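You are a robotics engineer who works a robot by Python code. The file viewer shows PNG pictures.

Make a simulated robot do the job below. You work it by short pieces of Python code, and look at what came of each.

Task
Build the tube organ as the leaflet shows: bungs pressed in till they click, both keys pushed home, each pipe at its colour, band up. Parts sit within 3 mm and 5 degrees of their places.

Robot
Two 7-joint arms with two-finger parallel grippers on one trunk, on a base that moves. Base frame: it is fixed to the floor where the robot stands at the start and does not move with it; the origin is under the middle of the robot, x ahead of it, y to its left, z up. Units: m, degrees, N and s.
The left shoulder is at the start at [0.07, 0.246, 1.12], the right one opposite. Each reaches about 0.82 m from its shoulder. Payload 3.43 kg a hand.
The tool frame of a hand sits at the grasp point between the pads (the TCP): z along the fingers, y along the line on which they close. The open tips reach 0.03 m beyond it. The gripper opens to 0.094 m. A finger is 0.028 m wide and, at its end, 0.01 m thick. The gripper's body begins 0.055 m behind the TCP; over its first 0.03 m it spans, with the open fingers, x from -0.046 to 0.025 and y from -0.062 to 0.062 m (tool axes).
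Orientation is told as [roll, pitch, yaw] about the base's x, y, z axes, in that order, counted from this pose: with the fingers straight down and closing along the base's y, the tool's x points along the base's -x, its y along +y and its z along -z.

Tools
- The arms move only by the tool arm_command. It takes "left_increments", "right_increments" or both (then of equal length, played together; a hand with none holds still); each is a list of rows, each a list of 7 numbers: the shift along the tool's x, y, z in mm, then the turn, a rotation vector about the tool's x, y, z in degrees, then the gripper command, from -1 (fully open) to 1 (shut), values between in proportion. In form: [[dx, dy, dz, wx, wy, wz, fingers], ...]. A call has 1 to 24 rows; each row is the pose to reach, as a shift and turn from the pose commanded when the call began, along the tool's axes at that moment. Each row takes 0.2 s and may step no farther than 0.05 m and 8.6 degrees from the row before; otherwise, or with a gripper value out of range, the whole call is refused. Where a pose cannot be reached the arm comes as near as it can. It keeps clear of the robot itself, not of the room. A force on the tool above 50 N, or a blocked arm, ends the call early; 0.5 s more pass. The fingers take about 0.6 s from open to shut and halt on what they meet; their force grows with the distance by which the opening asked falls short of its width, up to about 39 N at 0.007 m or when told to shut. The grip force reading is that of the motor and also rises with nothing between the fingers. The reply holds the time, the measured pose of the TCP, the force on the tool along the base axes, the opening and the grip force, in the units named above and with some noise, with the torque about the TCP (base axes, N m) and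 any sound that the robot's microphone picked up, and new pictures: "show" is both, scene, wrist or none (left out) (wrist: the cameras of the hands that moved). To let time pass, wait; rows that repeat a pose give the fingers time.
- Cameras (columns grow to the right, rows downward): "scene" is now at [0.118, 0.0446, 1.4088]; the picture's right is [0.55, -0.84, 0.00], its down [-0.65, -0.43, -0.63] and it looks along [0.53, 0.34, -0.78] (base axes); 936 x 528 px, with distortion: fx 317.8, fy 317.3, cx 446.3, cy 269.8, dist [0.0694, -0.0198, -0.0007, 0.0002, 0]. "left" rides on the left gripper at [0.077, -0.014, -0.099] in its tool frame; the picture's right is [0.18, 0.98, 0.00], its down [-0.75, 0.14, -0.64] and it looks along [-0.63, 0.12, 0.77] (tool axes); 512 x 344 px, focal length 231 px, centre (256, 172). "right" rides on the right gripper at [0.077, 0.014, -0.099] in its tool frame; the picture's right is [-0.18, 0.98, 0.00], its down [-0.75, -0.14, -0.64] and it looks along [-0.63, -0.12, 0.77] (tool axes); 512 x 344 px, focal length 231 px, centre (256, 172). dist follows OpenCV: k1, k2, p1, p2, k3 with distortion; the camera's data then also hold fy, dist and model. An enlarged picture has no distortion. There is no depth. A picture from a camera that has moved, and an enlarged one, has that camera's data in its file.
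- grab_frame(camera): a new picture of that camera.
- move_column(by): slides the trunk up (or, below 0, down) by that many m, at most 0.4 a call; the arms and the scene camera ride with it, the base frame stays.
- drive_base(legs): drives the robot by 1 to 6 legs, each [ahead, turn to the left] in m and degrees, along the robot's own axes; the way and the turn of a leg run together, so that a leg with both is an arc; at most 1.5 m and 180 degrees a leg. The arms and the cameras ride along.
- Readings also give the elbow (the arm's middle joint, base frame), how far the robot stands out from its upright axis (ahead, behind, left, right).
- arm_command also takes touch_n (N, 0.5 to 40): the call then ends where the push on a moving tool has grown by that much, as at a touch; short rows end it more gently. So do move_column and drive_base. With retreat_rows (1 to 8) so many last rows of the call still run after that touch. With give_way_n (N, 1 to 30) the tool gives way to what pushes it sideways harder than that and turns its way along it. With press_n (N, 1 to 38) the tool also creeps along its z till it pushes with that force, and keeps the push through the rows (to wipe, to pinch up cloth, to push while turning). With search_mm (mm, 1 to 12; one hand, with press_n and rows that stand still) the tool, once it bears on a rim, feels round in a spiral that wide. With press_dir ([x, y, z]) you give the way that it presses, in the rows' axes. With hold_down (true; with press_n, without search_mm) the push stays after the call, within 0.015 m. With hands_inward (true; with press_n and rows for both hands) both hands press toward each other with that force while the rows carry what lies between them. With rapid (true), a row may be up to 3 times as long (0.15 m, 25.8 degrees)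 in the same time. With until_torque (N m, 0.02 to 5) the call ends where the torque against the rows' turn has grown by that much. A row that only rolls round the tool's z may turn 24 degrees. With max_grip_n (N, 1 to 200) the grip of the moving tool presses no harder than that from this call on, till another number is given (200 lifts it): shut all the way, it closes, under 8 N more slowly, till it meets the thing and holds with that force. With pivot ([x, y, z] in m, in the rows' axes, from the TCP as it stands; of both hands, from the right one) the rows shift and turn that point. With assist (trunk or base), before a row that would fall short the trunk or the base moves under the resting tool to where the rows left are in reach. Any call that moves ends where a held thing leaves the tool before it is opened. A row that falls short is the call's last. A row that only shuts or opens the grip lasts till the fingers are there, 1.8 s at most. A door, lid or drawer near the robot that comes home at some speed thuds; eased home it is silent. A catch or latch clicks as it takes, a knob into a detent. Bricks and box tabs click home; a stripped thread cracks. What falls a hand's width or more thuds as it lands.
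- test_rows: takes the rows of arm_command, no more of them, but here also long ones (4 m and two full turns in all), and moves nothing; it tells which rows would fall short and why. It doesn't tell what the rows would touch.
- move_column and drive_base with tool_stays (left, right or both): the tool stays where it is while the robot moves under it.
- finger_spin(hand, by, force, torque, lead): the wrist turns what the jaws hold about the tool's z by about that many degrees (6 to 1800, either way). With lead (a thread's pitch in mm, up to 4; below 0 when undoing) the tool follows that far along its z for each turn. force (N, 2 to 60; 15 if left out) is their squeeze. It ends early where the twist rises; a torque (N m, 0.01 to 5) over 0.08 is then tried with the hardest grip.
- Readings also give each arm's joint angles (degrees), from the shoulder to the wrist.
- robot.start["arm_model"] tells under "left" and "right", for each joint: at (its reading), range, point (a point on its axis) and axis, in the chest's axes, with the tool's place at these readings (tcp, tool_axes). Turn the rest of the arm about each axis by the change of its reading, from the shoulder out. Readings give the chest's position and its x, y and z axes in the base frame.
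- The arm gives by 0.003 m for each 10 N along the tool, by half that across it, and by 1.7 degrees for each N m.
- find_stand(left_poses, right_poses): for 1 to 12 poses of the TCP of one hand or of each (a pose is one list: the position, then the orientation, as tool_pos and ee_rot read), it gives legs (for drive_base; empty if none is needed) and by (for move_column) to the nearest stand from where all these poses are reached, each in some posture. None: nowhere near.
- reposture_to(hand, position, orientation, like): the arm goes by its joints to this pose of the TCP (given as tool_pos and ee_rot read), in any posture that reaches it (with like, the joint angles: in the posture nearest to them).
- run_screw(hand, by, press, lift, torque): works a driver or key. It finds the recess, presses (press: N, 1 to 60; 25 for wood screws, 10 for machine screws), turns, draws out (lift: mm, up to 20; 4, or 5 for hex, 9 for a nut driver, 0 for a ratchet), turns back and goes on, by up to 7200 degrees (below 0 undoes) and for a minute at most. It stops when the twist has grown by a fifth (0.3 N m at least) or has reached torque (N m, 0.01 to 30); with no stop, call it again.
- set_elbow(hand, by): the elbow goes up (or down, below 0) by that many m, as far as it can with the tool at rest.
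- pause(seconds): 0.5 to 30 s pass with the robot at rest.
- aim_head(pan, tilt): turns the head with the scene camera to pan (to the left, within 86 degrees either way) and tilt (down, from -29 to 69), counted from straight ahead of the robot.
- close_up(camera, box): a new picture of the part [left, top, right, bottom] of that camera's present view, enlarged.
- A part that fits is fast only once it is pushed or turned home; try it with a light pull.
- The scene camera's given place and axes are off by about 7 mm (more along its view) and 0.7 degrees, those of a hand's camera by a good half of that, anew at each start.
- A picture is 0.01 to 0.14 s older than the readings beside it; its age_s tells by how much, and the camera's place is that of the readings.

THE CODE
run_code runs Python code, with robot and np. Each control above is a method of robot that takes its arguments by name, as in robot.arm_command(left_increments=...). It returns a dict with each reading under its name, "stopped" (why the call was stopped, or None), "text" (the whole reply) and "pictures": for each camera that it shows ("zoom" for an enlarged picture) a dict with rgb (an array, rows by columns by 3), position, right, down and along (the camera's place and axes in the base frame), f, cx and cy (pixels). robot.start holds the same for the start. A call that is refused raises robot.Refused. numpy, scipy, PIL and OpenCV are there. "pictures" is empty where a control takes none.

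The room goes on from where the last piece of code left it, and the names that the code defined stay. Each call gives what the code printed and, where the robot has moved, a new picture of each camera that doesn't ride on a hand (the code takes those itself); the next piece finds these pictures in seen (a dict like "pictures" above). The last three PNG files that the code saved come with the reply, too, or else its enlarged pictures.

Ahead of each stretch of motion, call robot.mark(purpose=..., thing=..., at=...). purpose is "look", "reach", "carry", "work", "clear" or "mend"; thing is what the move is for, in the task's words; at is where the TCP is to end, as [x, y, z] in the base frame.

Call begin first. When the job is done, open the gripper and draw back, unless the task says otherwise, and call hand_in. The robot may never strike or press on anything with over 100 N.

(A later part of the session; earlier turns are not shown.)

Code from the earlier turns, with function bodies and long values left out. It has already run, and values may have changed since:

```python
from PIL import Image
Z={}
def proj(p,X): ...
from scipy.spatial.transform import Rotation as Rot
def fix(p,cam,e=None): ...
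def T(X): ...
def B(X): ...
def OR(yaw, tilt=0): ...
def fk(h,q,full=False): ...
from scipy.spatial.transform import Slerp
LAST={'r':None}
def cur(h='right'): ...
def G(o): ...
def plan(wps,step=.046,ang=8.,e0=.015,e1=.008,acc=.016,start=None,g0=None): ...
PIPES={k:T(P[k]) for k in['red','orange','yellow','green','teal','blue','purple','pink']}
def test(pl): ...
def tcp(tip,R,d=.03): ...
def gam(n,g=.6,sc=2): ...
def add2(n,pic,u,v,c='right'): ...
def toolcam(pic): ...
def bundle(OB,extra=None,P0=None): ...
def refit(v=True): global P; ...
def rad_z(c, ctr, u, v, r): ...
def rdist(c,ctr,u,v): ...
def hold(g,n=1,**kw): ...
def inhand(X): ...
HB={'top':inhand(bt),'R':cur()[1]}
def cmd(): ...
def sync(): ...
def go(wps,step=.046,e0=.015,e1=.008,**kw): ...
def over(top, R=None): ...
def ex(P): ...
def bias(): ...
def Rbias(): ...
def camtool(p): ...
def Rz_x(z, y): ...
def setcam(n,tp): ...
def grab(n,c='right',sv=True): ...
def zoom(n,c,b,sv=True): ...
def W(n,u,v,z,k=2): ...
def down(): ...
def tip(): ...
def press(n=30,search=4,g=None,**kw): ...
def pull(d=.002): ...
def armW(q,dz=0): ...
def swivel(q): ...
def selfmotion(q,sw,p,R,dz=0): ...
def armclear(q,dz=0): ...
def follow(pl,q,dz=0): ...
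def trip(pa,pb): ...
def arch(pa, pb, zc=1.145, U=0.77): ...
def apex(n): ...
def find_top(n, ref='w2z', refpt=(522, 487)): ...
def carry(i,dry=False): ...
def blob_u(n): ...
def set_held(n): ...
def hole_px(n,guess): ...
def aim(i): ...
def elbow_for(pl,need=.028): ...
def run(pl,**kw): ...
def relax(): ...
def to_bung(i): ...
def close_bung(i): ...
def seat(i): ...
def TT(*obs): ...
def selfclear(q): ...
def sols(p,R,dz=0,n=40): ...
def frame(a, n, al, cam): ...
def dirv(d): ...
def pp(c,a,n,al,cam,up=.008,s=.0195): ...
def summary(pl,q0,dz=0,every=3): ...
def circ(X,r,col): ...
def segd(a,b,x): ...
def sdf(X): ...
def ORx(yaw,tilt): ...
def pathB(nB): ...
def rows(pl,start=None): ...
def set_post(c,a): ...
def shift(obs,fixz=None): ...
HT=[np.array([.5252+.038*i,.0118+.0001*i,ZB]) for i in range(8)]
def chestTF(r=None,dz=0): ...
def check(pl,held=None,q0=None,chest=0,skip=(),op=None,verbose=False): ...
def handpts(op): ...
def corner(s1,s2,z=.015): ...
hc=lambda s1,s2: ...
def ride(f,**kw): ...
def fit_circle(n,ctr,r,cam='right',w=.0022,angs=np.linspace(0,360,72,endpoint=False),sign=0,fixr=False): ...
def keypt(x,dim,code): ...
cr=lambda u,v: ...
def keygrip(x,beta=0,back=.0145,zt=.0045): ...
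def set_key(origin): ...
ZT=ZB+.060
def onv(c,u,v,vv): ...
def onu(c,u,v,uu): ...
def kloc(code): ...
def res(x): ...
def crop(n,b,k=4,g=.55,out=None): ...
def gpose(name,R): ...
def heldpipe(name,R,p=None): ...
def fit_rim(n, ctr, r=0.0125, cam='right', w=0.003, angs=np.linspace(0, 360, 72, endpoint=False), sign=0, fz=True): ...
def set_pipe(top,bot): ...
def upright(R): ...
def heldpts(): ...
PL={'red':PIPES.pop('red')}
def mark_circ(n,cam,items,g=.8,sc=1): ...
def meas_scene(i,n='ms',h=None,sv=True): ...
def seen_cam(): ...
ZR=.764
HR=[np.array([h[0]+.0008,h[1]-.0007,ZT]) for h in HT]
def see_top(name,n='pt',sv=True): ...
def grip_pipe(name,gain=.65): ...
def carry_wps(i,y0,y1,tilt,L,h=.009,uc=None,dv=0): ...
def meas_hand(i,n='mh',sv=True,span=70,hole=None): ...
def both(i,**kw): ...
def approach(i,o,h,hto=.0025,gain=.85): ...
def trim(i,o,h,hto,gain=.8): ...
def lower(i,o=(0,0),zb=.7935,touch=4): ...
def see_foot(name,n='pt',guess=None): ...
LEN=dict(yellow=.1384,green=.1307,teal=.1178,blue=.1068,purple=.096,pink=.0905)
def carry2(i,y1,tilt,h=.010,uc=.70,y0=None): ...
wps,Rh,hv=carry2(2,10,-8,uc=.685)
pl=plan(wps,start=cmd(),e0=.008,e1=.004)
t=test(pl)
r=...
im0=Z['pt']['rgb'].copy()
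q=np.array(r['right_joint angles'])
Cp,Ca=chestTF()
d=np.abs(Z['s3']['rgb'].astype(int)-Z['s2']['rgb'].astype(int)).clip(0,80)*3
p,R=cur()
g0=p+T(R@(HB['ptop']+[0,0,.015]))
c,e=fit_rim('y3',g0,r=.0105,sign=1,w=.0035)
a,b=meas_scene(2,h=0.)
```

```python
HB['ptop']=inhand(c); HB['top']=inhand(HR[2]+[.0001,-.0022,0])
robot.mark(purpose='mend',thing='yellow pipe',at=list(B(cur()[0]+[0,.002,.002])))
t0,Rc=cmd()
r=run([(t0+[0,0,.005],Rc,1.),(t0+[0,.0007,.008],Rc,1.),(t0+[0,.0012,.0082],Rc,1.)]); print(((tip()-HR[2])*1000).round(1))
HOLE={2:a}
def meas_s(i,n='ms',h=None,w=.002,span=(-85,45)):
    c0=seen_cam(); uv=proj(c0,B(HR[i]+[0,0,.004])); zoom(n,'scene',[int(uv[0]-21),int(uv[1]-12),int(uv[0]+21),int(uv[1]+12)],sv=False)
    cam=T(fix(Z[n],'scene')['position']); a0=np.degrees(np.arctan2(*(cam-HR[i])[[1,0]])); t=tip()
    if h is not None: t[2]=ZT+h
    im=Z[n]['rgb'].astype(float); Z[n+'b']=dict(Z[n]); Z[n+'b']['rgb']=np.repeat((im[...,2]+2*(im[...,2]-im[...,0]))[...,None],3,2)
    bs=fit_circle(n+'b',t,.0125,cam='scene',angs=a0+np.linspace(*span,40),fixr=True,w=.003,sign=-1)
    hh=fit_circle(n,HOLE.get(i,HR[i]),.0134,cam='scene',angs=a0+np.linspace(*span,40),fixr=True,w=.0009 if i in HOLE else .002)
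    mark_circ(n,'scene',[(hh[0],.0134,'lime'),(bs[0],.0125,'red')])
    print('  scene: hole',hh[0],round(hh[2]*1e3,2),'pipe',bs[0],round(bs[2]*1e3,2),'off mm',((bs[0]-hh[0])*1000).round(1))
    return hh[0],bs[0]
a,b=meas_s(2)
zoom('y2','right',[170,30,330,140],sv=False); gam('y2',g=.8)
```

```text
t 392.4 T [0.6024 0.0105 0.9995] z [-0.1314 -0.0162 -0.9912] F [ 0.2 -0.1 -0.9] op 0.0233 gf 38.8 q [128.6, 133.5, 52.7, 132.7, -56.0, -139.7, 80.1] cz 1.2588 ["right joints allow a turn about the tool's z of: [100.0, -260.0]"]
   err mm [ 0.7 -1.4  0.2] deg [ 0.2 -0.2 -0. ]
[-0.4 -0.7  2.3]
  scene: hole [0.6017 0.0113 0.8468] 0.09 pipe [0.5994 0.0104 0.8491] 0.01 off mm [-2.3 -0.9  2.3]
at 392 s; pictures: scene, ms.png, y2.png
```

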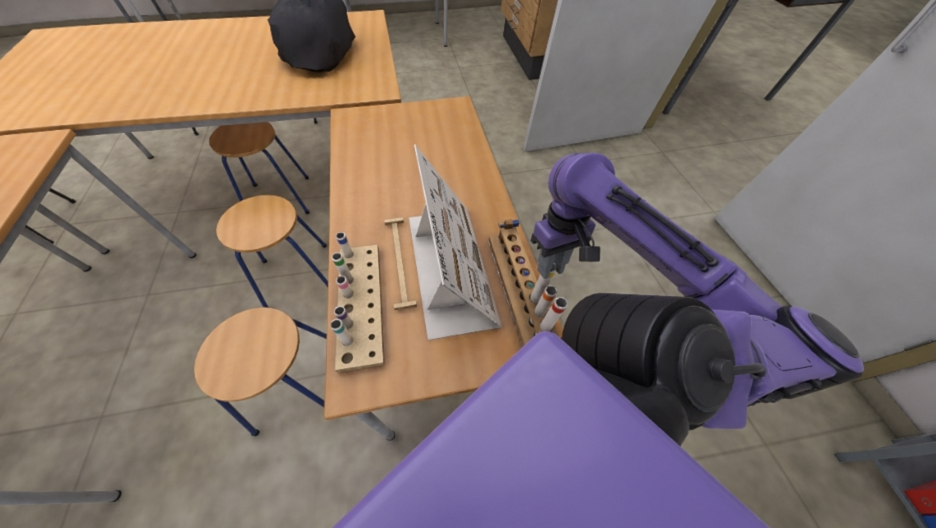

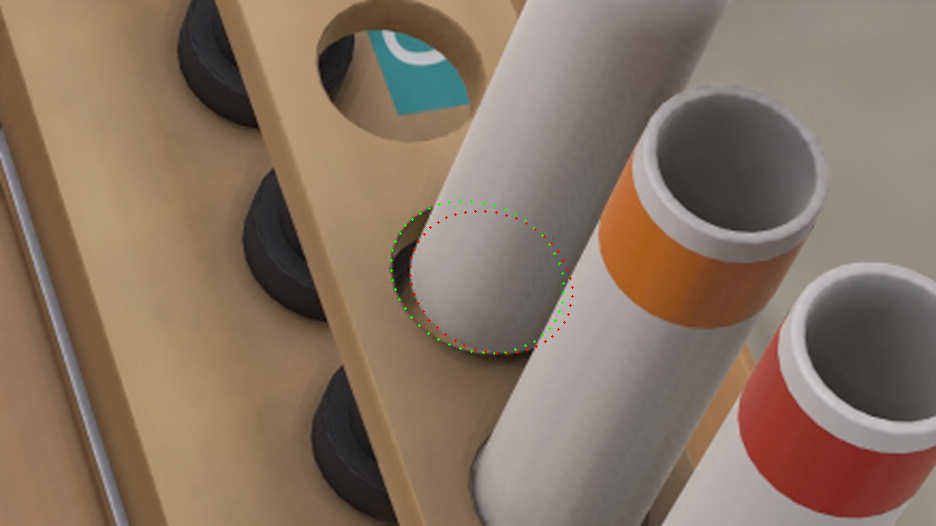

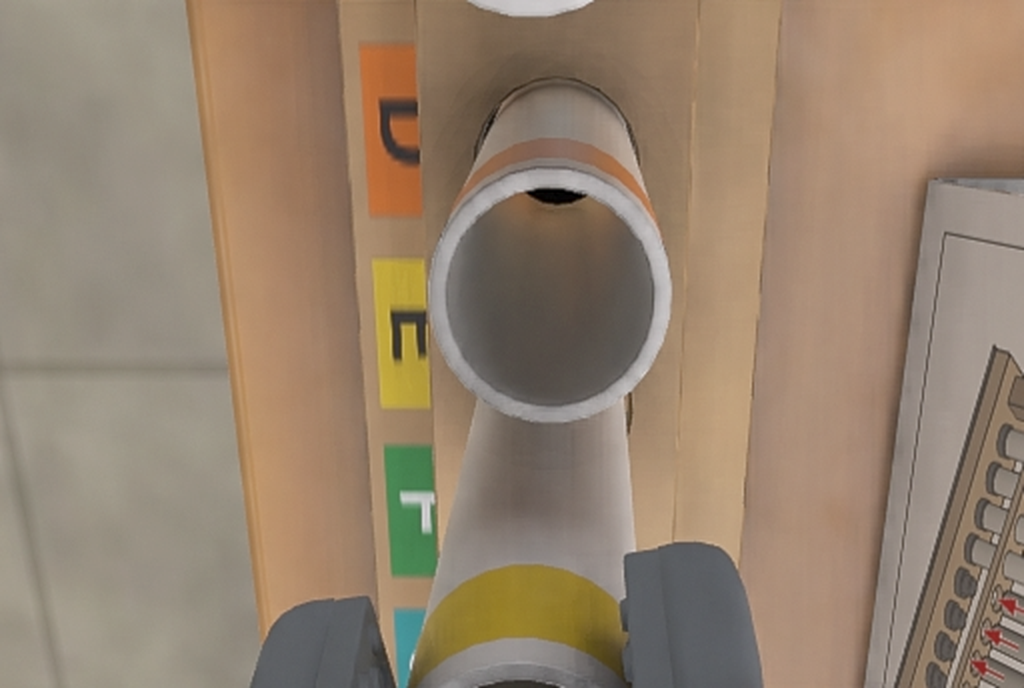

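```python
robot.mark(purpose='carry',thing='yellow pipe',at=list(B(over(HR[2]*[1,1,0]+[0,0,.795],cur()[1]))))
o=np.array([-.0021,-.0011]); trim(2,o,.0018,.0012,gain=.8)
a,b=meas_s(2); o=(b-a)[:2]
if np.linalg.norm(o)<.0009:
    r=lower(2,o*.5,touch=8)
    zoom('ms','scene',[515,280,565,325]); gam('ms',g=.6,sc=1)
```

```text
t 393.1 T [0.605  0.0102 0.997 ] z [-0.1314 -0.0162 -0.9912] F [0.3 0.1 0. ] op 0.0233 gf 38.4 q [126.1, 131.8, 53.6, 132.4, -57.8, -135.5, 77.9] cz 1.2586 ["right joints allow a turn about the tool's z of: [100.0, -260.0]"]
   err mm [ 1.6 -2.5 -1.7] deg [ 0.2 -0.2 -0. ]
  tip [ 0.5 -1.4 -0.7]
  scene: hole [0.6018 0.0113 0.8468] 0.09 pipe [0.6017 0.0105 0.8461] 0.04 off mm [-0.1 -0.8 -0.7]
t 394.4 T [0.6053 0.0115 0.9976] z [-0.1339 -0.0224 -0.9907] F [-0.1  1.5 -0.4] op 0.0233 gf 38.8 q [125.8, 131.0, 53.3, 132.3, -58.1, -134.9, 78.2] cz 1.2573 ["right joints allow a turn about the tool's z of: [100.0, -260.0]", "stopped in row 4 (right hand): the force on the tool changed by as much as was asked; the commanded pose now lies on the row's line, as far along as the tool got"]
   err mm [ 1.9 -1.7 51.5] deg [-0.1 -0.   0.2]
  tip [0.6024 0.0103 0.8467] [ 0.4 -1.  -0.1] [-0.01, 0.01, 0.02]
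at 394 s; pictures: scene, ms.png
```

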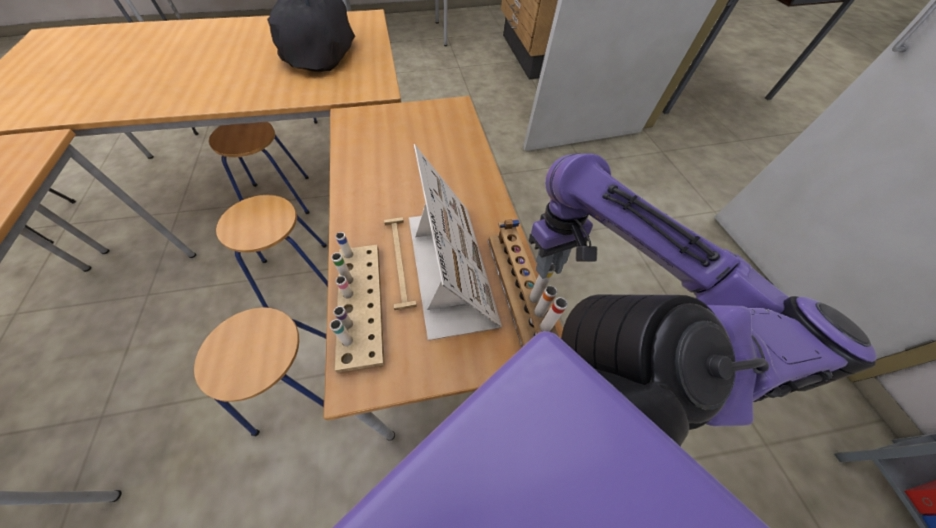

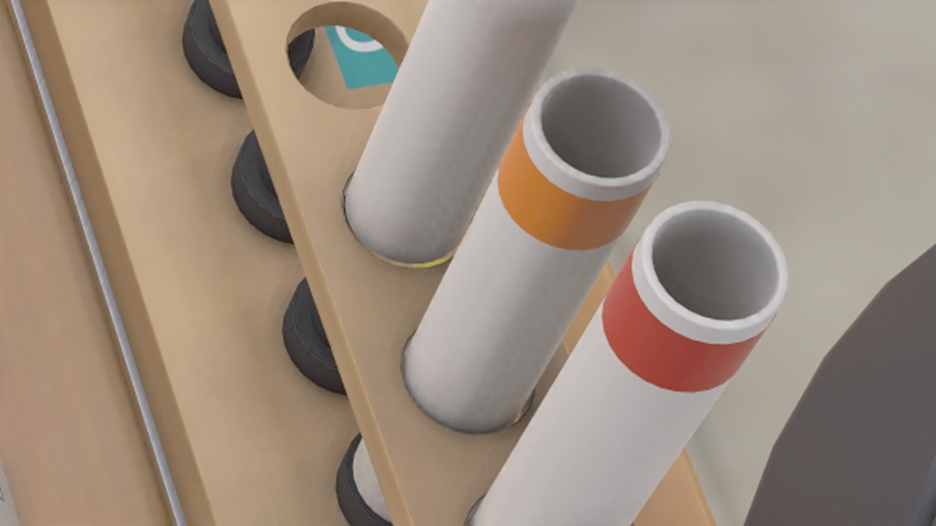

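```python
a,b=meas_s(2,h=0.); zoom('y2','right',[170,30,330,140],sv=False); gam('y2',g=.8); print(((tip()-HR[2])*1000).round(1))
```

```text
scene: hole [0.6014 0.0107 0.8468] 0.1 pipe [0.6017 0.0116 0.8468] 0.02 off mm [0.2 0.9 0. ]
[ 0.4 -1.  -0.1]
at 394 s; pictures: ms.png, y2.png
```

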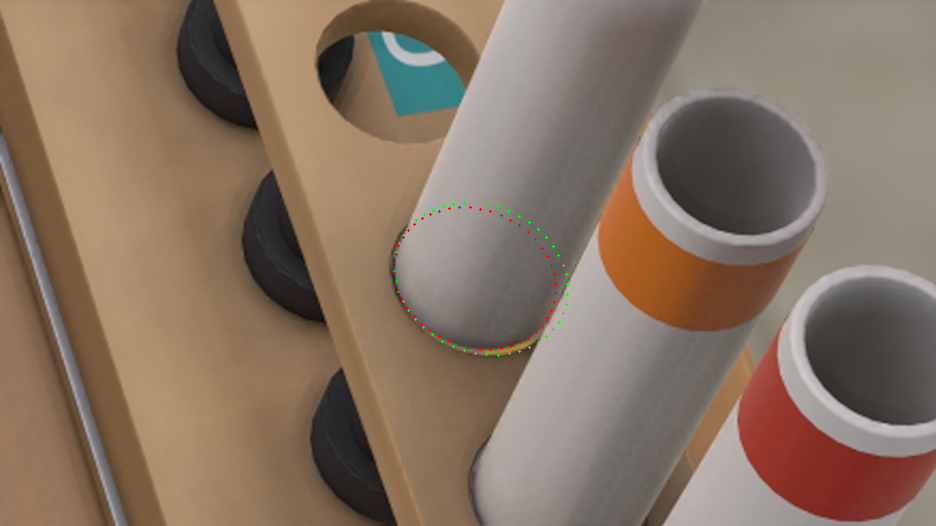

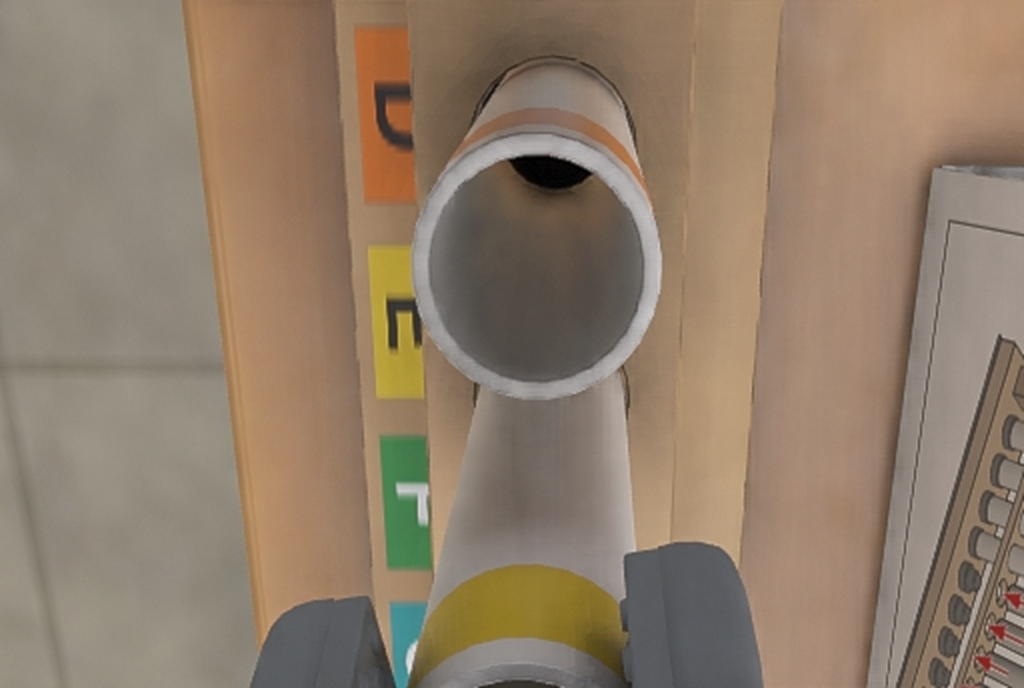

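```python
def lower(i,o=(0,0),zb=.7935,touch=8,first=(.001,.0025,.005)):
    t0,Rc=cmd(); dz=tip()[2]-zb; o=np.array(o)
    zs=list(first)+list(np.arange(first[-1]+.005,dz-.002,.005))+[dz]
    r=run([(t0+[-o[0],-o[1],-z],Rc,1.) for z in zs],touch_n=touch); print('  tip',tip(),((tip()-HR[i])*1000).round(1),r['right_wrist_torque']); return r
r=lower(2,(.0002,.0002))
zoom('ms','scene',[515,280,565,325]); gam('ms',g=.6,sc=1)
```

```text
t 397.3 T [0.6039 0.0112 0.9579] z [-0.1382 -0.0177 -0.9902] F [ 0.9 -0.5  0.5] op 0.0233 gf 38.7 q [127.2, 133.1, 46.3, 129.8, -68.8, -127.4, 71.1] cz 1.2572 ["right joints allow a turn about the tool's z of: [110.0, -250.0]", "stopped in row 12 (right hand): the force on the tool changed by as much as was asked; the commanded pose now lies on the row's line, as far along as the tool got"]
   err mm [-1.2 -0.1 13.5] deg [ 0.3  0.2 -0.1]
  tip [0.6004 0.0107 0.807 ] [ -1.6  -0.6 -39.8] [-0.11, -0.04, 0.0]
at 397 s; pictures: scene, ms.png
```

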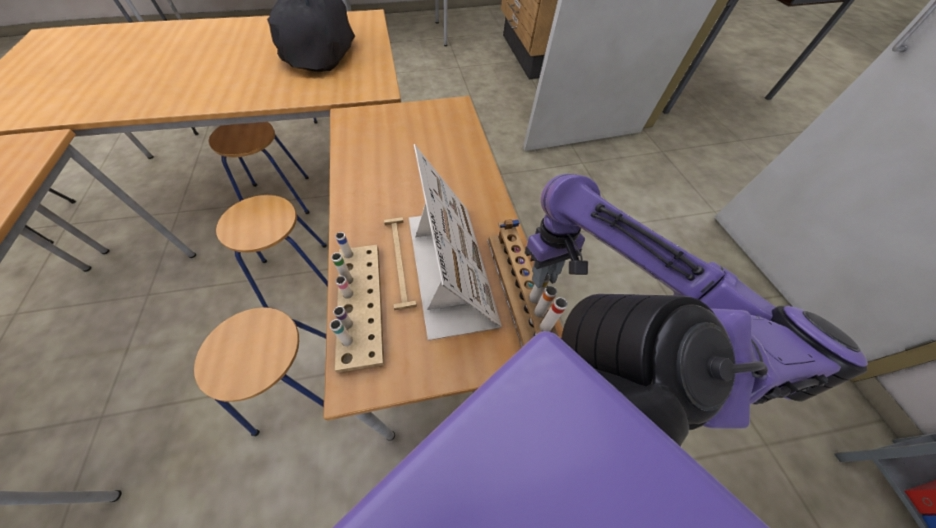

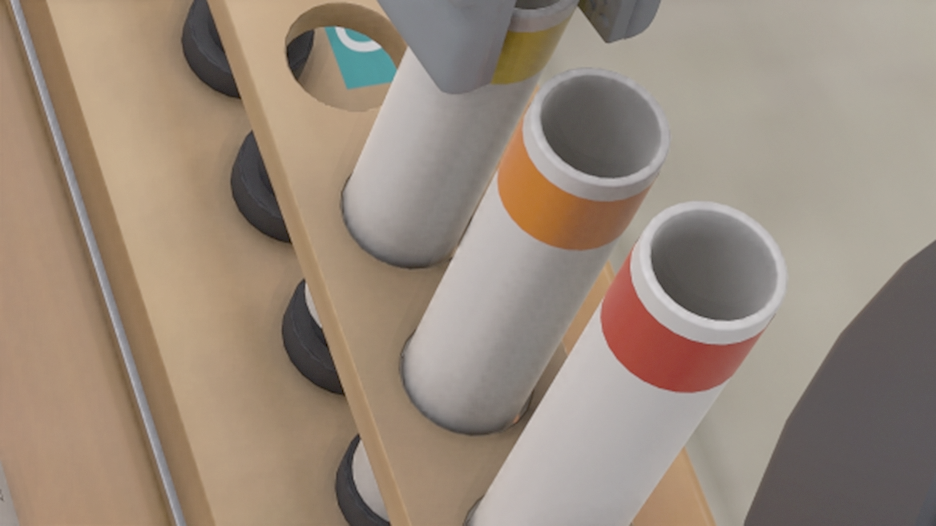

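```python
robot.mark(purpose='work',thing='yellow pipe',at=list(B(cur()[0]-[0,0,.012])))
r=lower(2,(-.0006,-.0002),touch=10,first=(.0005,.002,.004))
zoom('ms','scene',[515,280,565,325]); gam('ms',g=.6,sc=1)
```

```text
t 398.8 T [0.6053 0.0119 0.9562] z [-0.1359 -0.0206 -0.9905] F [-0.5 -1.4 -1. ] op 0.0233 gf 38.9 q [127.0, 132.9, 46.1, 129.5, -69.4, -126.6, 70.5] cz 1.2567 ["right joints allow a turn about the tool's z of: [110.0, -250.0]", "stopped in row 5 (right hand): the force on the tool changed by as much as was asked; the commanded pose now lies on the row's line, as far along as the tool got"]
   err mm [ 0.7  0.5 11.8] deg [-0.2 -0.1 -0.1]
  tip [0.6021 0.0109 0.8053] [  0.1  -0.4 -41.5] [-0.18, 0.04, 0.0]
at 399 s; pictures: scene, ms.png
```

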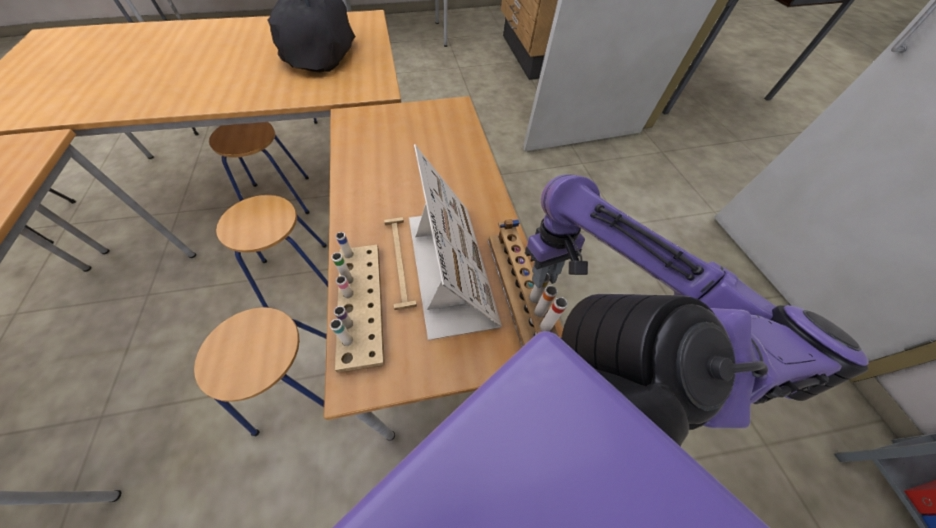

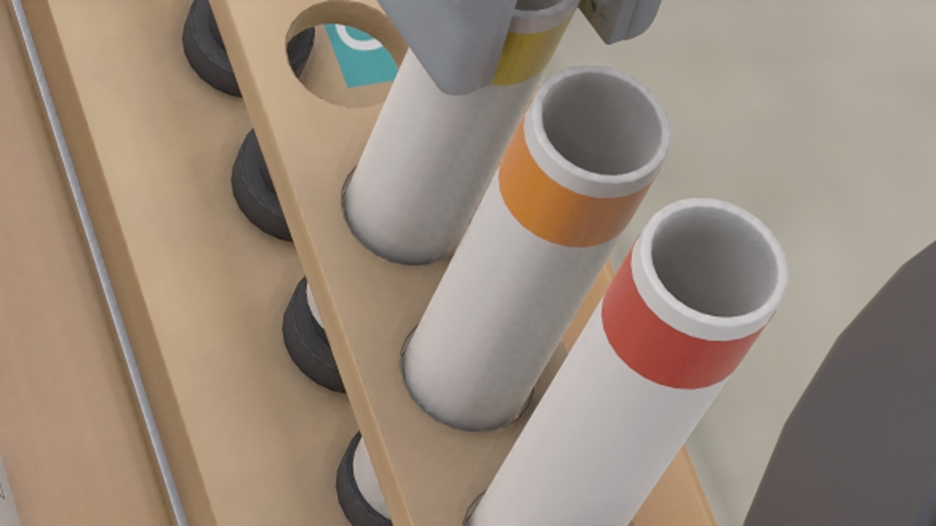

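```python
r=lower(2,(.0003,.0011),touch=10,first=(0,.001,.003))
if tip()[2]>.799:
    r=press(12,2); print(tip())
zoom('ms','scene',[515,280,565,325]); gam('ms',g=.6,sc=1)
```

```text
t 400.3 T [0.6052 0.0119 0.9481] z [-0.1331 -0.0167 -0.991 ] F [-1.  -0.9  5.8] op 0.0233 gf 39.0 q [127.6, 133.4, 44.5, 128.6, -71.6, -125.1, 68.9] cz 1.2584 ["right joints allow a turn about the tool's z of: [110.0, -250.0]"]
   err mm [0.2 1.1 3.7] deg [ 0.2 -0.2  0.1]
  tip [0.6024 0.0116 0.7972] [  0.4   0.3 -49.6] [-0.17, 0.07, 0.03]
at 400 s; pictures: scene, ms.png
```

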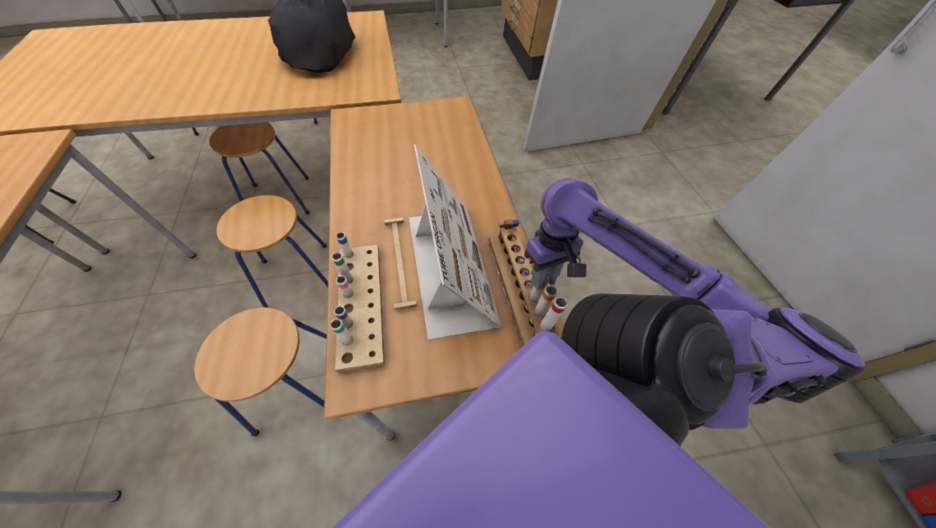

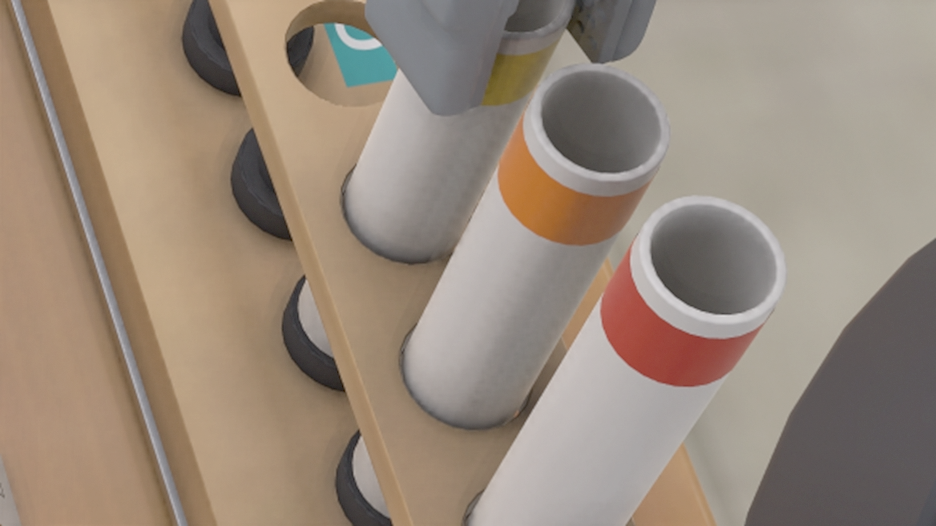

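```python
PIPES['yellow*']=np.array([HT[2][0],HT[2][1],.934])
t0,Rc=cmd(); t0=t0+[0,0,.002]; g=G(.044); up=t0+[.03,.02,.06]
robot.mark(purpose='clear',thing='yellow pipe',at=list(B(up)))
pl=[(t0,Rc,g)]*2+plan([(t0+[0,0,.035],Rc,g,.015),(up,OR(10,-4),g)],start=(t0,Rc),g0=g,e0=.012,e1=.012); check(pl)
r=run(pl)
q=np.array(r['right_joint angles']); print(swivel(q),armW(q)[3])
for sw in np.arange(swivel(q)-5,-1,-10):
    q=selfmotion(q,sw,*cur()); print(round(sw),q.round(),armW(q)[3],round(selfclear(q),3))
```

```text
6 rows; close: {'orange*': (0.016, 2), 'yellow*': (0.008, 2)} d 0.317 0.327 ikerr 0.0 qend [ 127.  125.   52.  130.  -62. -128.   77.] maxdq 5.0
t 402.0 T [0.6352 0.031  1.0088] z [-0.0638 -0.0098 -0.9979] F [ 0.2 -0.1  0.5] op 0.0441 gf 0.0 q [127.6, 124.8, 52.4, 130.3, -60.9, -128.4, 77.3] cz 1.2584 ["right joints allow a turn about the tool's z of: [100.0, -270.0]"]
   err mm [0.2 0.2 2.4] deg [ 0.2 -0.3  0.2]
108.1657007991942 [ 0.3781 -0.164   1.155 ]
103 [ 122.  122.   56.  130.  -62. -122.   74.] [ 0.3811 -0.1701  1.174 ] 0.196
93 [ 105.  118.   67.  130.  -63. -110.   70.] [ 0.3875 -0.1789  1.2177] 0.203
83 [ 84. 115.  83. 130. -64. -98.  65.] [ 0.3966 -0.1802  1.2652] 0.206
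73 [ 62. 116. 100. 130. -63. -88.  61.] [ 0.4069 -0.1735  1.3092] 0.206
63 [ 42. 118. 115. 130. -61. -77.  56.] [ 0.4188 -0.159   1.3522] 0.202
53 [ 25. 124. 126. 130. -58. -66.  51.] [ 0.4322 -0.1363  1.3929] 0.195
43 [ 13. 130. 133. 130. -54. -56.  44.] [ 0.4461 -0.1073  1.4275] 0.187
33 [  3. 136. 137. 130. -48. -48.  37.] [ 0.4593 -0.0742  1.4551] 0.177
23 [ -5. 144. 140. 130. -38. -39.  26.] [ 0.473  -0.0349  1.4772] 0.166
13 [-11. 149. 140. 130. -27. -34.  15.] [ 0.4836 -0.0012  1.4894] 0.155
3 [-11. 149. 140. 130. -27. -34.  15.] [ 0.4836 -0.0012  1.4894] 0.155
at 402 s; pictures: scene
```

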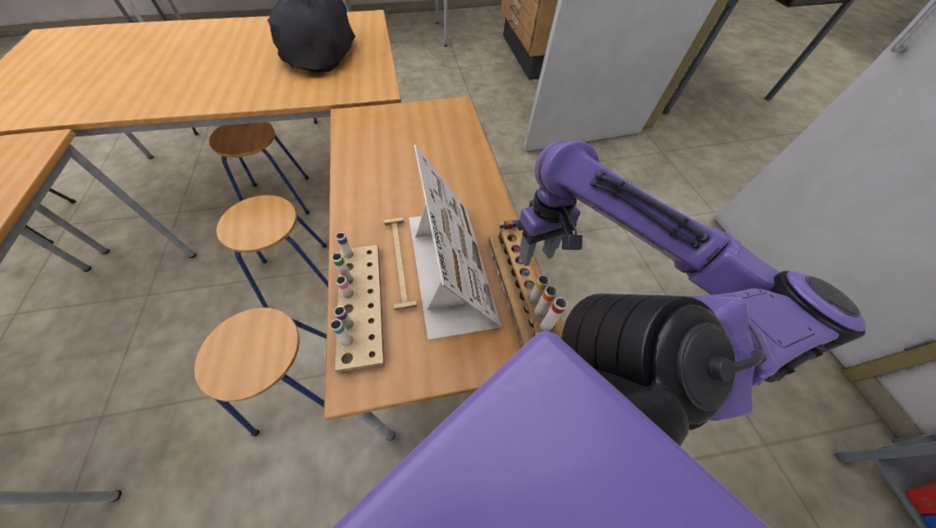

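```python
Rp=OR(10,0); gp=gpose('green',Rp); q0=LAST['r']['right_joint angles']
for mid in ([.72,.15,1.10],[.78,.15,1.10],[.70,.18,1.13]):
    wps=[(np.array(mid),OR(10,0),None,.06),(np.array([.76,.30,1.10]),Rp,None,.06),(gp+[0,0,.10],Rp,None,.05),(gp,Rp,None)]
    pl=plan(wps,start=cmd(),e0=.015,e1=.006); print(mid); summary(pl,q0,every=2); print(test(pl))
```

```text
[0.72, 0.15, 1.1]
0 [0.6455 0.0455 1.0179] [ 129.  120.   51.  129.  -60. -127.   80.] sw 107 leaf 0.204 self 0.199 e 0.0
2 [0.6843 0.0999 1.0607] [ 134.  103.   49.  124.  -53. -121.   86.] sw 99 leaf 0.202 self 0.214 e 0.0
4 [0.7227 0.1688 1.0959] [ 136.   82.   46.  115.  -49. -108.   86.] sw 85 leaf 0.206 self 0.211 e 0.0
6 [0.7472 0.2522 1.0997] [129.  61.  48. 104. -46. -95.  84.] sw 71 leaf 0.2 self 0.187 e 0.0
8 [0.763  0.334  1.0769] [119.  45.  52.  91. -44. -88.  83.] sw 64 leaf 0.193 self 0.156 e 0.0
10 [0.7704 0.4072 1.0301] [109.  31.  54.  77. -44. -82.  81.] sw 60 leaf 0.176 self 0.128 e 0.0
12 [0.7761 0.4662 0.9691] [ 97.  17.  56.  59. -44. -79.  77.] sw 59 leaf 0.148 self 0.101 e 0.0
14 [0.7765 0.4707 0.9016] [ 88.  13.  56.  50. -46. -74.  73.] sw 59 leaf 0.104 self 0.091 e 0.0
15 [0.7765 0.4707 0.8887] [ 86.  12.  55.  48. -47. -73.  72.] sw 59 leaf 0.096 self 0.088 e 0.0
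every row is in reach
[0.78, 0.15, 1.1]
0 [0.6505 0.0435 1.0164] [ 130.  120.   51.  128.  -60. -127.   79.] sw 106 leaf 0.204 self 0.199 e 0.0
2 [0.7079 0.0907 1.0534] [ 136.  101.   45.  118.  -55. -118.   81.] sw 98 leaf 0.201 self 0.214 e 0.0
4 [0.7646 0.1489 1.0909] [ 137.   78.   41.  106.  -49. -104.   76.] sw 82 leaf 0.208 self 0.209 e 0.0
6 [0.7684 0.2368 1.1   ] [131.  60.  44. 100. -44. -94.  78.] sw 70 leaf 0.2 self 0.186 e 0.0
8 [0.7632 0.3242 1.0818] [123.  45.  48.  93. -42. -86.  81.] sw 62 leaf 0.195 self 0.157 e 0.0
10 [0.7697 0.4007 1.0343] [111.  31.  51.  79. -42. -81.  80.] sw 58 leaf 0.179 self 0.128 e 0.0
12 [0.7759 0.4646 0.9735] [ 99.  17.  53.  60. -41. -78.  77.] sw 56 leaf 0.153 self 0.1 e 0.0
14 [0.7765 0.4707 0.9023] [ 89.  12.  53.  50. -44. -73.  72.] sw 56 leaf 0.108 self 0.09 e 0.0
15 [0.7765 0.4707 0.8887] [ 87.  11.  53.  48. -44. -72.  71.] sw 56 leaf 0.099 self 0.087 e 0.0
every row is in reach
[0.7, 0.18, 1.13]
0 [0.6419 0.0467 1.0196] [ 128.  120.   52.  130.  -59. -127.   80.] sw 107 leaf 0.204 self 0.198 e 0.0
2 [0.6677 0.1059 1.0686] [ 132.  104.   52.  127.  -51. -124.   90.] sw 100 leaf 0.205 self 0.213 e 0.0
4 [0.698  0.174  1.1153] [ 135.   84.   52.  120.  -45. -114.   93.] sw 89 leaf 0.223 self 0.213 e 0.0
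6 [0.7362 0.2524 1.1119] [ 128.   63.   53.  106.  -45. -100.   88.] sw 75 leaf 0.212 self 0.19 e 0.0
8 [0.7621 0.3301 1.0795] [117.  47.  55.  92. -45. -90.  85.] sw 67 leaf 0.193 self 0.16 e 0.0
10 [0.7701 0.4044 1.0319] [107.  32.  58.  78. -46. -85.  83.] sw 63 leaf 0.174 self 0.132 e 0.0
12 [0.776  0.4655 0.971 ] [ 96.  18.  59.  59. -46. -81.  79.] sw 62 leaf 0.145 self 0.103 e 0.0
14 [0.7765 0.4707 0.9019] [ 87.  14.  59.  50. -49. -76.  74.] sw 62 leaf 0.102 self 0.092 e 0.0
15 [0.7765 0.4707 0.8887] [ 85.  13.  59.  48. -49. -75.  73.] sw 62 leaf 0.093 self 0.089 e 0.0
every row is in reach
at 402 s; pictures: scene
```

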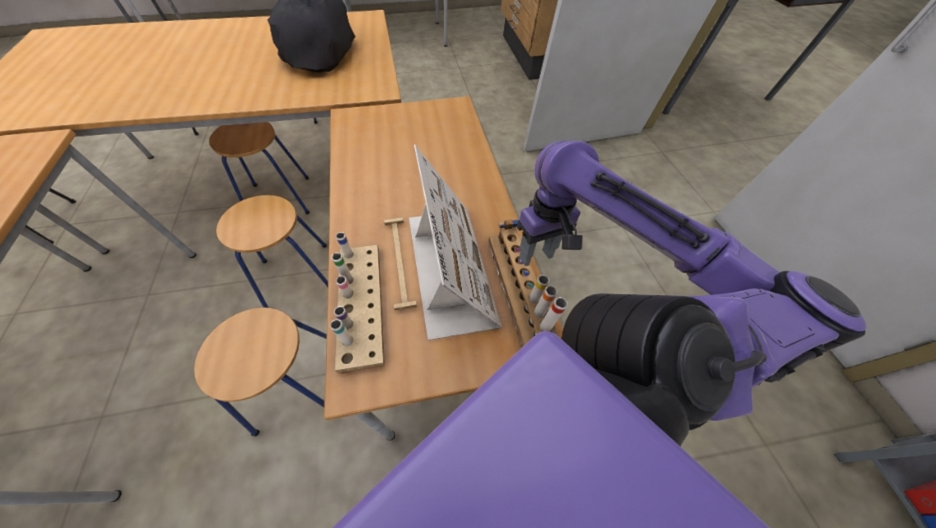

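```python
PIPES['green'][:2]=[.7768,.4715]; gp=gpose('green',Rp)
wps=[(np.array([.715,.16,1.10]),OR(10,0),G(.046),.06),(np.array([.76,.30,1.10]),Rp,None,.06),(gp+[0,0,.10],Rp,None,.05),(gp,Rp,None)]
pl=plan(wps,start=cmd(),e0=.015,e1=.006); check(pl)
robot.mark(purpose='reach',thing='green pipe',at=list(B(gp)))
r=run(pl); c,c2=see_top('green'); ft=see_foot('green'); mark_circ('pt','right',[(c,.0105,'lime'),(ft,.0125,'red')],sc=2)
```

```text
16 rows; close: {'green': (0.011, 15), 'pink': (0.021, 15)} d 0.323 0.596 ikerr 0.0001 qend [ 86.  12.  56.  47. -47. -73.  72.] maxdq 11.0
t 405.7 T [0.7737 0.4716 0.8908] z [ 0.0022  0.0075 -1.    ] F [ 1.1 -0.   0.5] op 0.0454 gf 0.0 q [86.1, 12.7, 57.4, 48.8, -49.0, -73.5, 72.8] cz 1.2626 ["right joints allow a turn about the tool's z of: [120.0, -250.0]"]
   err mm [-3.1  0.1  2.1] deg [ 0.4 -0.1  0.2]
  top [0.7762 0.4722 0.8932] 0.05 at known height [0.7749 0.4721 0.8947] 0.17 in hand [-0.0013  0.0002  0.0141]
  foot (array([0.7796, 0.4721, 0.781 ]), 0.0125, 0.0006667956442260392)
at 406 s; pictures: scene, pt.png
```

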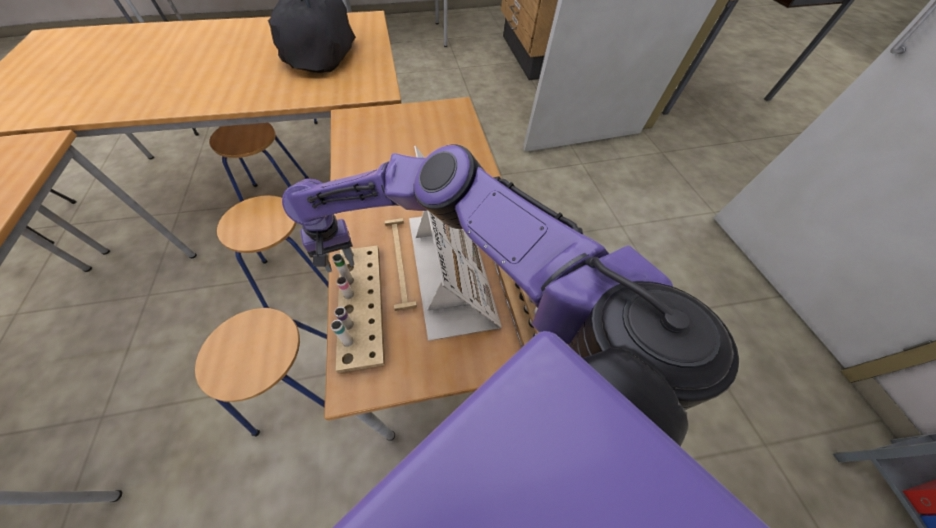

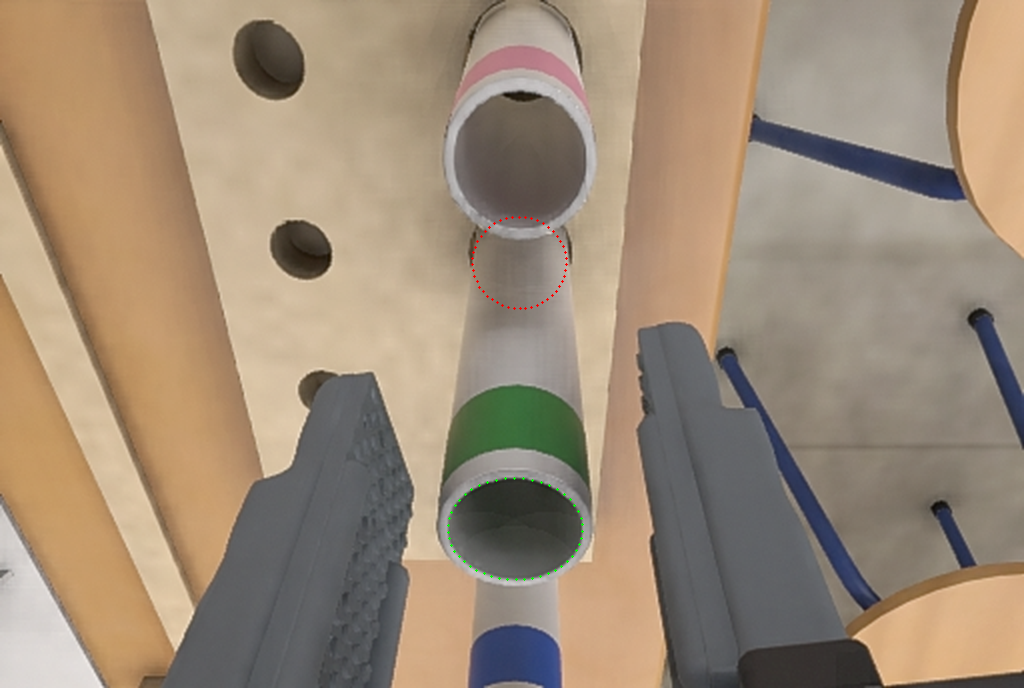

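```python
PIPES['green']=c.copy()
def take(name,i,Rh_):
    r=hold(1.0,1)
    if r['right_gripper_force']<30: r=hold(1.0,1)
    c,_=see_top(name,sv=False); a0=inhand(c); z0=cur()[0][2]
    robot.mark(purpose='carry',thing=name+' pipe',at=list(B(np.r_[HR[i][:2],.795+(z0-ZR)])))
    t0,Rc=cmd(); r=run([(t0+[0,0,z],Rc,1.) for z in(.004,.009,.014,.019,.024)],touch_n=6)
    PIPES[name]=cur()[0]+T(cur()[1]@a0); c,_=see_top(name,sv=False); print('  slip mm',((inhand(c)-a0)*1000).round(1),r['stopped'])
    gam('pt',g=.8); return r,c
r,c=take('green',3,None)
```

```text
t 406.2 T [0.7739 0.472  0.8908] z [ 0.0025  0.0058 -1.    ] F [-0.7 -0.5  0.1] op 0.0237 gf 38.6 q [86.0, 12.7, 57.4, 48.7, -49.0, -73.5, 72.8] cz 1.2626 ["right joints allow a turn about the tool's z of: [120.0, -250.0]"]
  top [0.7764 0.473  0.8928] 0.09 at known height [0.7761 0.4731 0.8932] 0.12 in hand [-0.0023  0.0006  0.0157]
t 407.7 T [0.7741 0.4705 0.9159] z [ 0.0028  0.0041 -1.    ] F [-0.2  0.  -0.2] op 0.0236 gf 39.0 q [89.8, 14.8, 58.0, 53.3, -48.4, -75.9, 75.3] cz 1.2561 ["right joints allow a turn about the tool's z of: [130.0, -250.0]"]
   err mm [-2.7 -1.   3.2] deg [ 0.2 -0.2  0.2]
  top [0.7767 0.4715 0.9179] 0.1 at known height [0.7766 0.4715 0.9179] 0.13 in hand [-0.0026  0.0005  0.016 ]
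  slip mm [-0.1 -0.1  0.1] None
at 408 s; pictures: scene, pt.png
```

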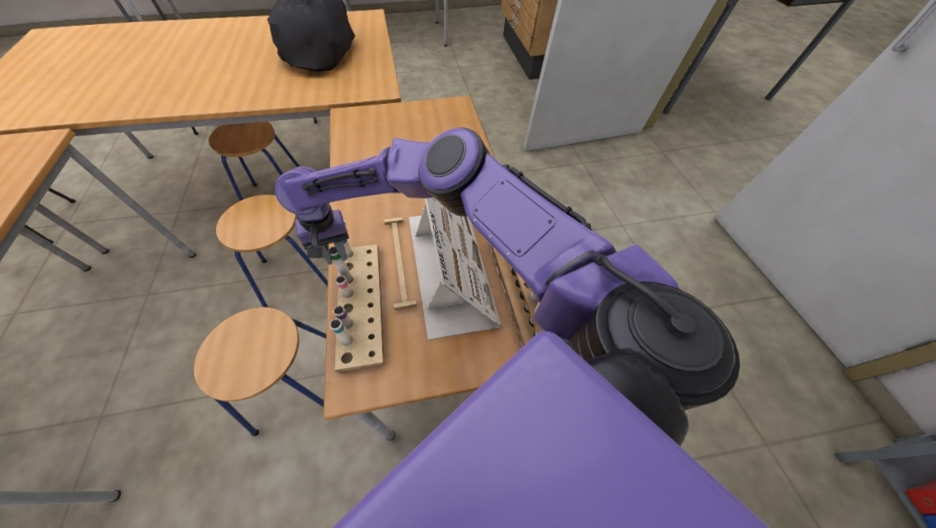

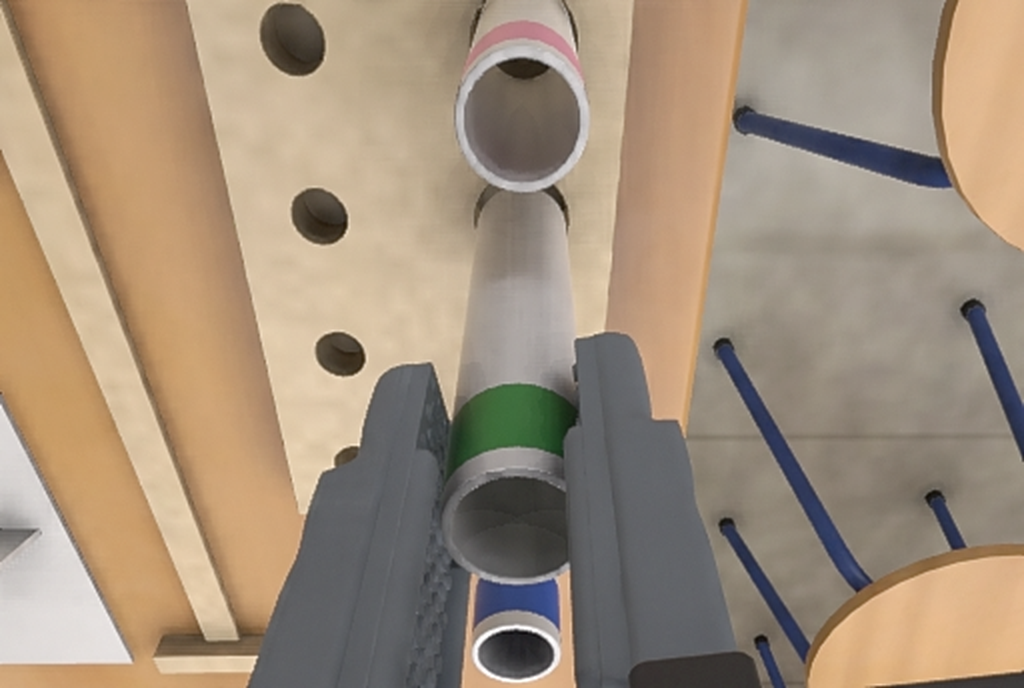

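```python
LEN['green']=.129
set_pipe(c,[c[0]+.001,c[1],c[2]-LEN['green']]); PL['green']=PIPES.pop('green')
def carry3(i,y1,tilt,h=.016,uc=.74):
    Rh=upright(OR(y1,tilt)); hv=over(HR[i]+[0,0,h],Rh); p0,Rc=cmd(); zc=1.026+.028+(hv[2]-ZT-h); sl=Slerp([0,1],Rot.from_matrix([Rc,Rh])); Y=lambda f:sl(f).as_matrix()
    return [(p0+[0,-.004,.05],Rc,None,.03),(np.array([(p0[0]*.45+uc*.55),.345,zc-.015]),Y(.33),None,.07),(np.array([uc,.235,zc+.018]),Y(.55),None,.06),(np.array([hv[0]*.5+uc*.5,.095,zc-.065]),Y(.85),None,.06),(hv+[0,0,.045],Rh,None,.025),(hv,Rh,None)],Rh,hv
wps,Rh,hv=carry3(3,10,0)
pl=plan(wps,start=cmd(),e0=.012,e1=.004); check(pl,held=heldpts(),op=.025); summary(pl,LAST['r']['right_joint angles'],every=3); t=test(pl); print(t,len(pl))
```

```text
18 rows; close: {'leaf': (0.03, 9), 'pink': (0.021, 0), 'yellow*': (0.014, 16), 'rail': (0.016, 17)} d 0.315 0.584 ikerr 0.0001 qend [ 147.  143.   45.  130.  -63. -151.   80.] maxdq 12.0
0 [0.7768 0.4699 0.9325] [ 91.  15.  58.  54. -47. -78.  76.] sw 61 leaf 0.12 self 0.096 e 0.0
3 [0.7685 0.4174 1.0459] [108.  30.  58.  76. -43. -87.  84.] sw 63 leaf 0.188 self 0.126 e 0.0
6 [0.7557 0.3387 1.1566] [ 125.   44.   57.   90.  -34. -101.   88.] sw 67 leaf 0.264 self 0.154 e 0.0
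9 [0.7308 0.2122 1.1821] [ 140.   69.   51.  107.  -34. -115.   91.] sw 80 leaf 0.283 self 0.198 e 0.0
12 [0.6885 0.1002 1.1159] [ 146.  102.   48.  123.  -41. -135.   96.] sw 104 leaf 0.251 self 0.214 e 0.0
15 [0.639  0.013  1.0291] [ 142.  135.   51.  131.  -53. -150.   86.] sw 123 leaf 0.238 self 0.175 e 0.0
17 [0.6374 0.0104 0.9899] [ 147.  143.   45.  130.  -63. -151.   80.] sw 130 leaf 0.217 self 0.155 e 0.0
every row is in reach 18
at 408 s; pictures: scene
```

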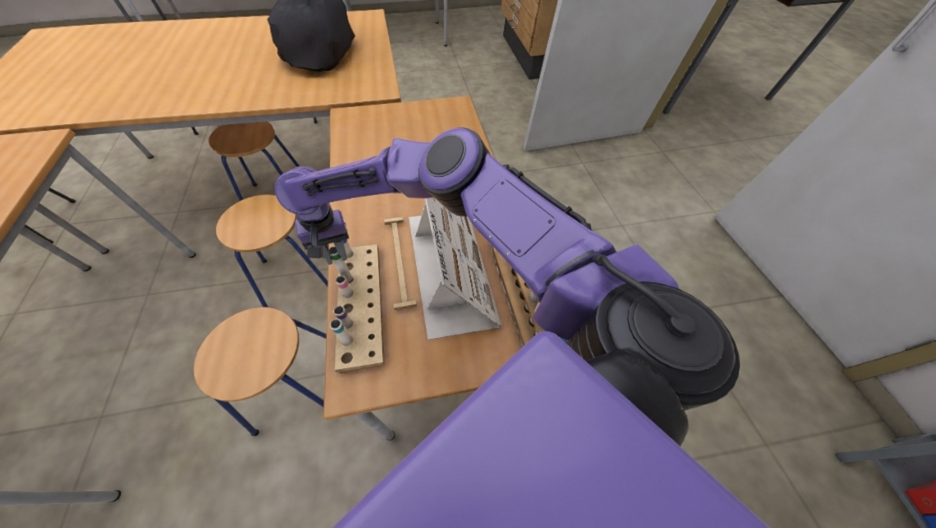

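```python
q0=np.array(LAST['r']['right_joint angles']); q=q0
for sw in(45,35,25,15,5):
    q=selfmotion(q,sw,*cur()); a=follow(pl,q); print(sw,'by',round(armW(q)[3][2]-armW(q0)[3][2],3),q.round(),'->',a[-1].round(),'sw',round(swivel(a[-1])),'max j1',a[:,0].max().round(),'maxdq',np.abs(np.diff(a,axis=0)).max().round())
```

```text
45 by 0.024 [ 96.  10.  43.  53. -34. -69.  69.] -> [ 151.  147.   44.  130.  -57. -162.   87.] sw 136 max j1 170.0 maxdq 22.0
35 by 0.036 [ 99.   6.  33.  53. -24. -65.  64.] -> [161.  26. -43. 130.  -8. -22. -11.] sw 5 max j1 170.0 maxdq 54.0
25 by 0.046 [101.   2.  24.  53. -14. -62.  59.] -> [161.  26. -43. 130.  -8. -22. -11.] sw 5 max j1 170.0 maxdq 30.0
15 by 0.052 [103.  -3.  15.  53.  -2. -60.  54.] -> [161.  26. -43. 130.  -8. -22. -11.] sw 5 max j1 170.0 maxdq 19.0
5 by 0.055 [104.  -7.   7.  53.   9. -59.  49.] -> [161.  26. -43. 130.  -8. -22. -11.] sw 5 max j1 170.0 maxdq 13.0
at 408 s; pictures: none, as the robot has not moved
```

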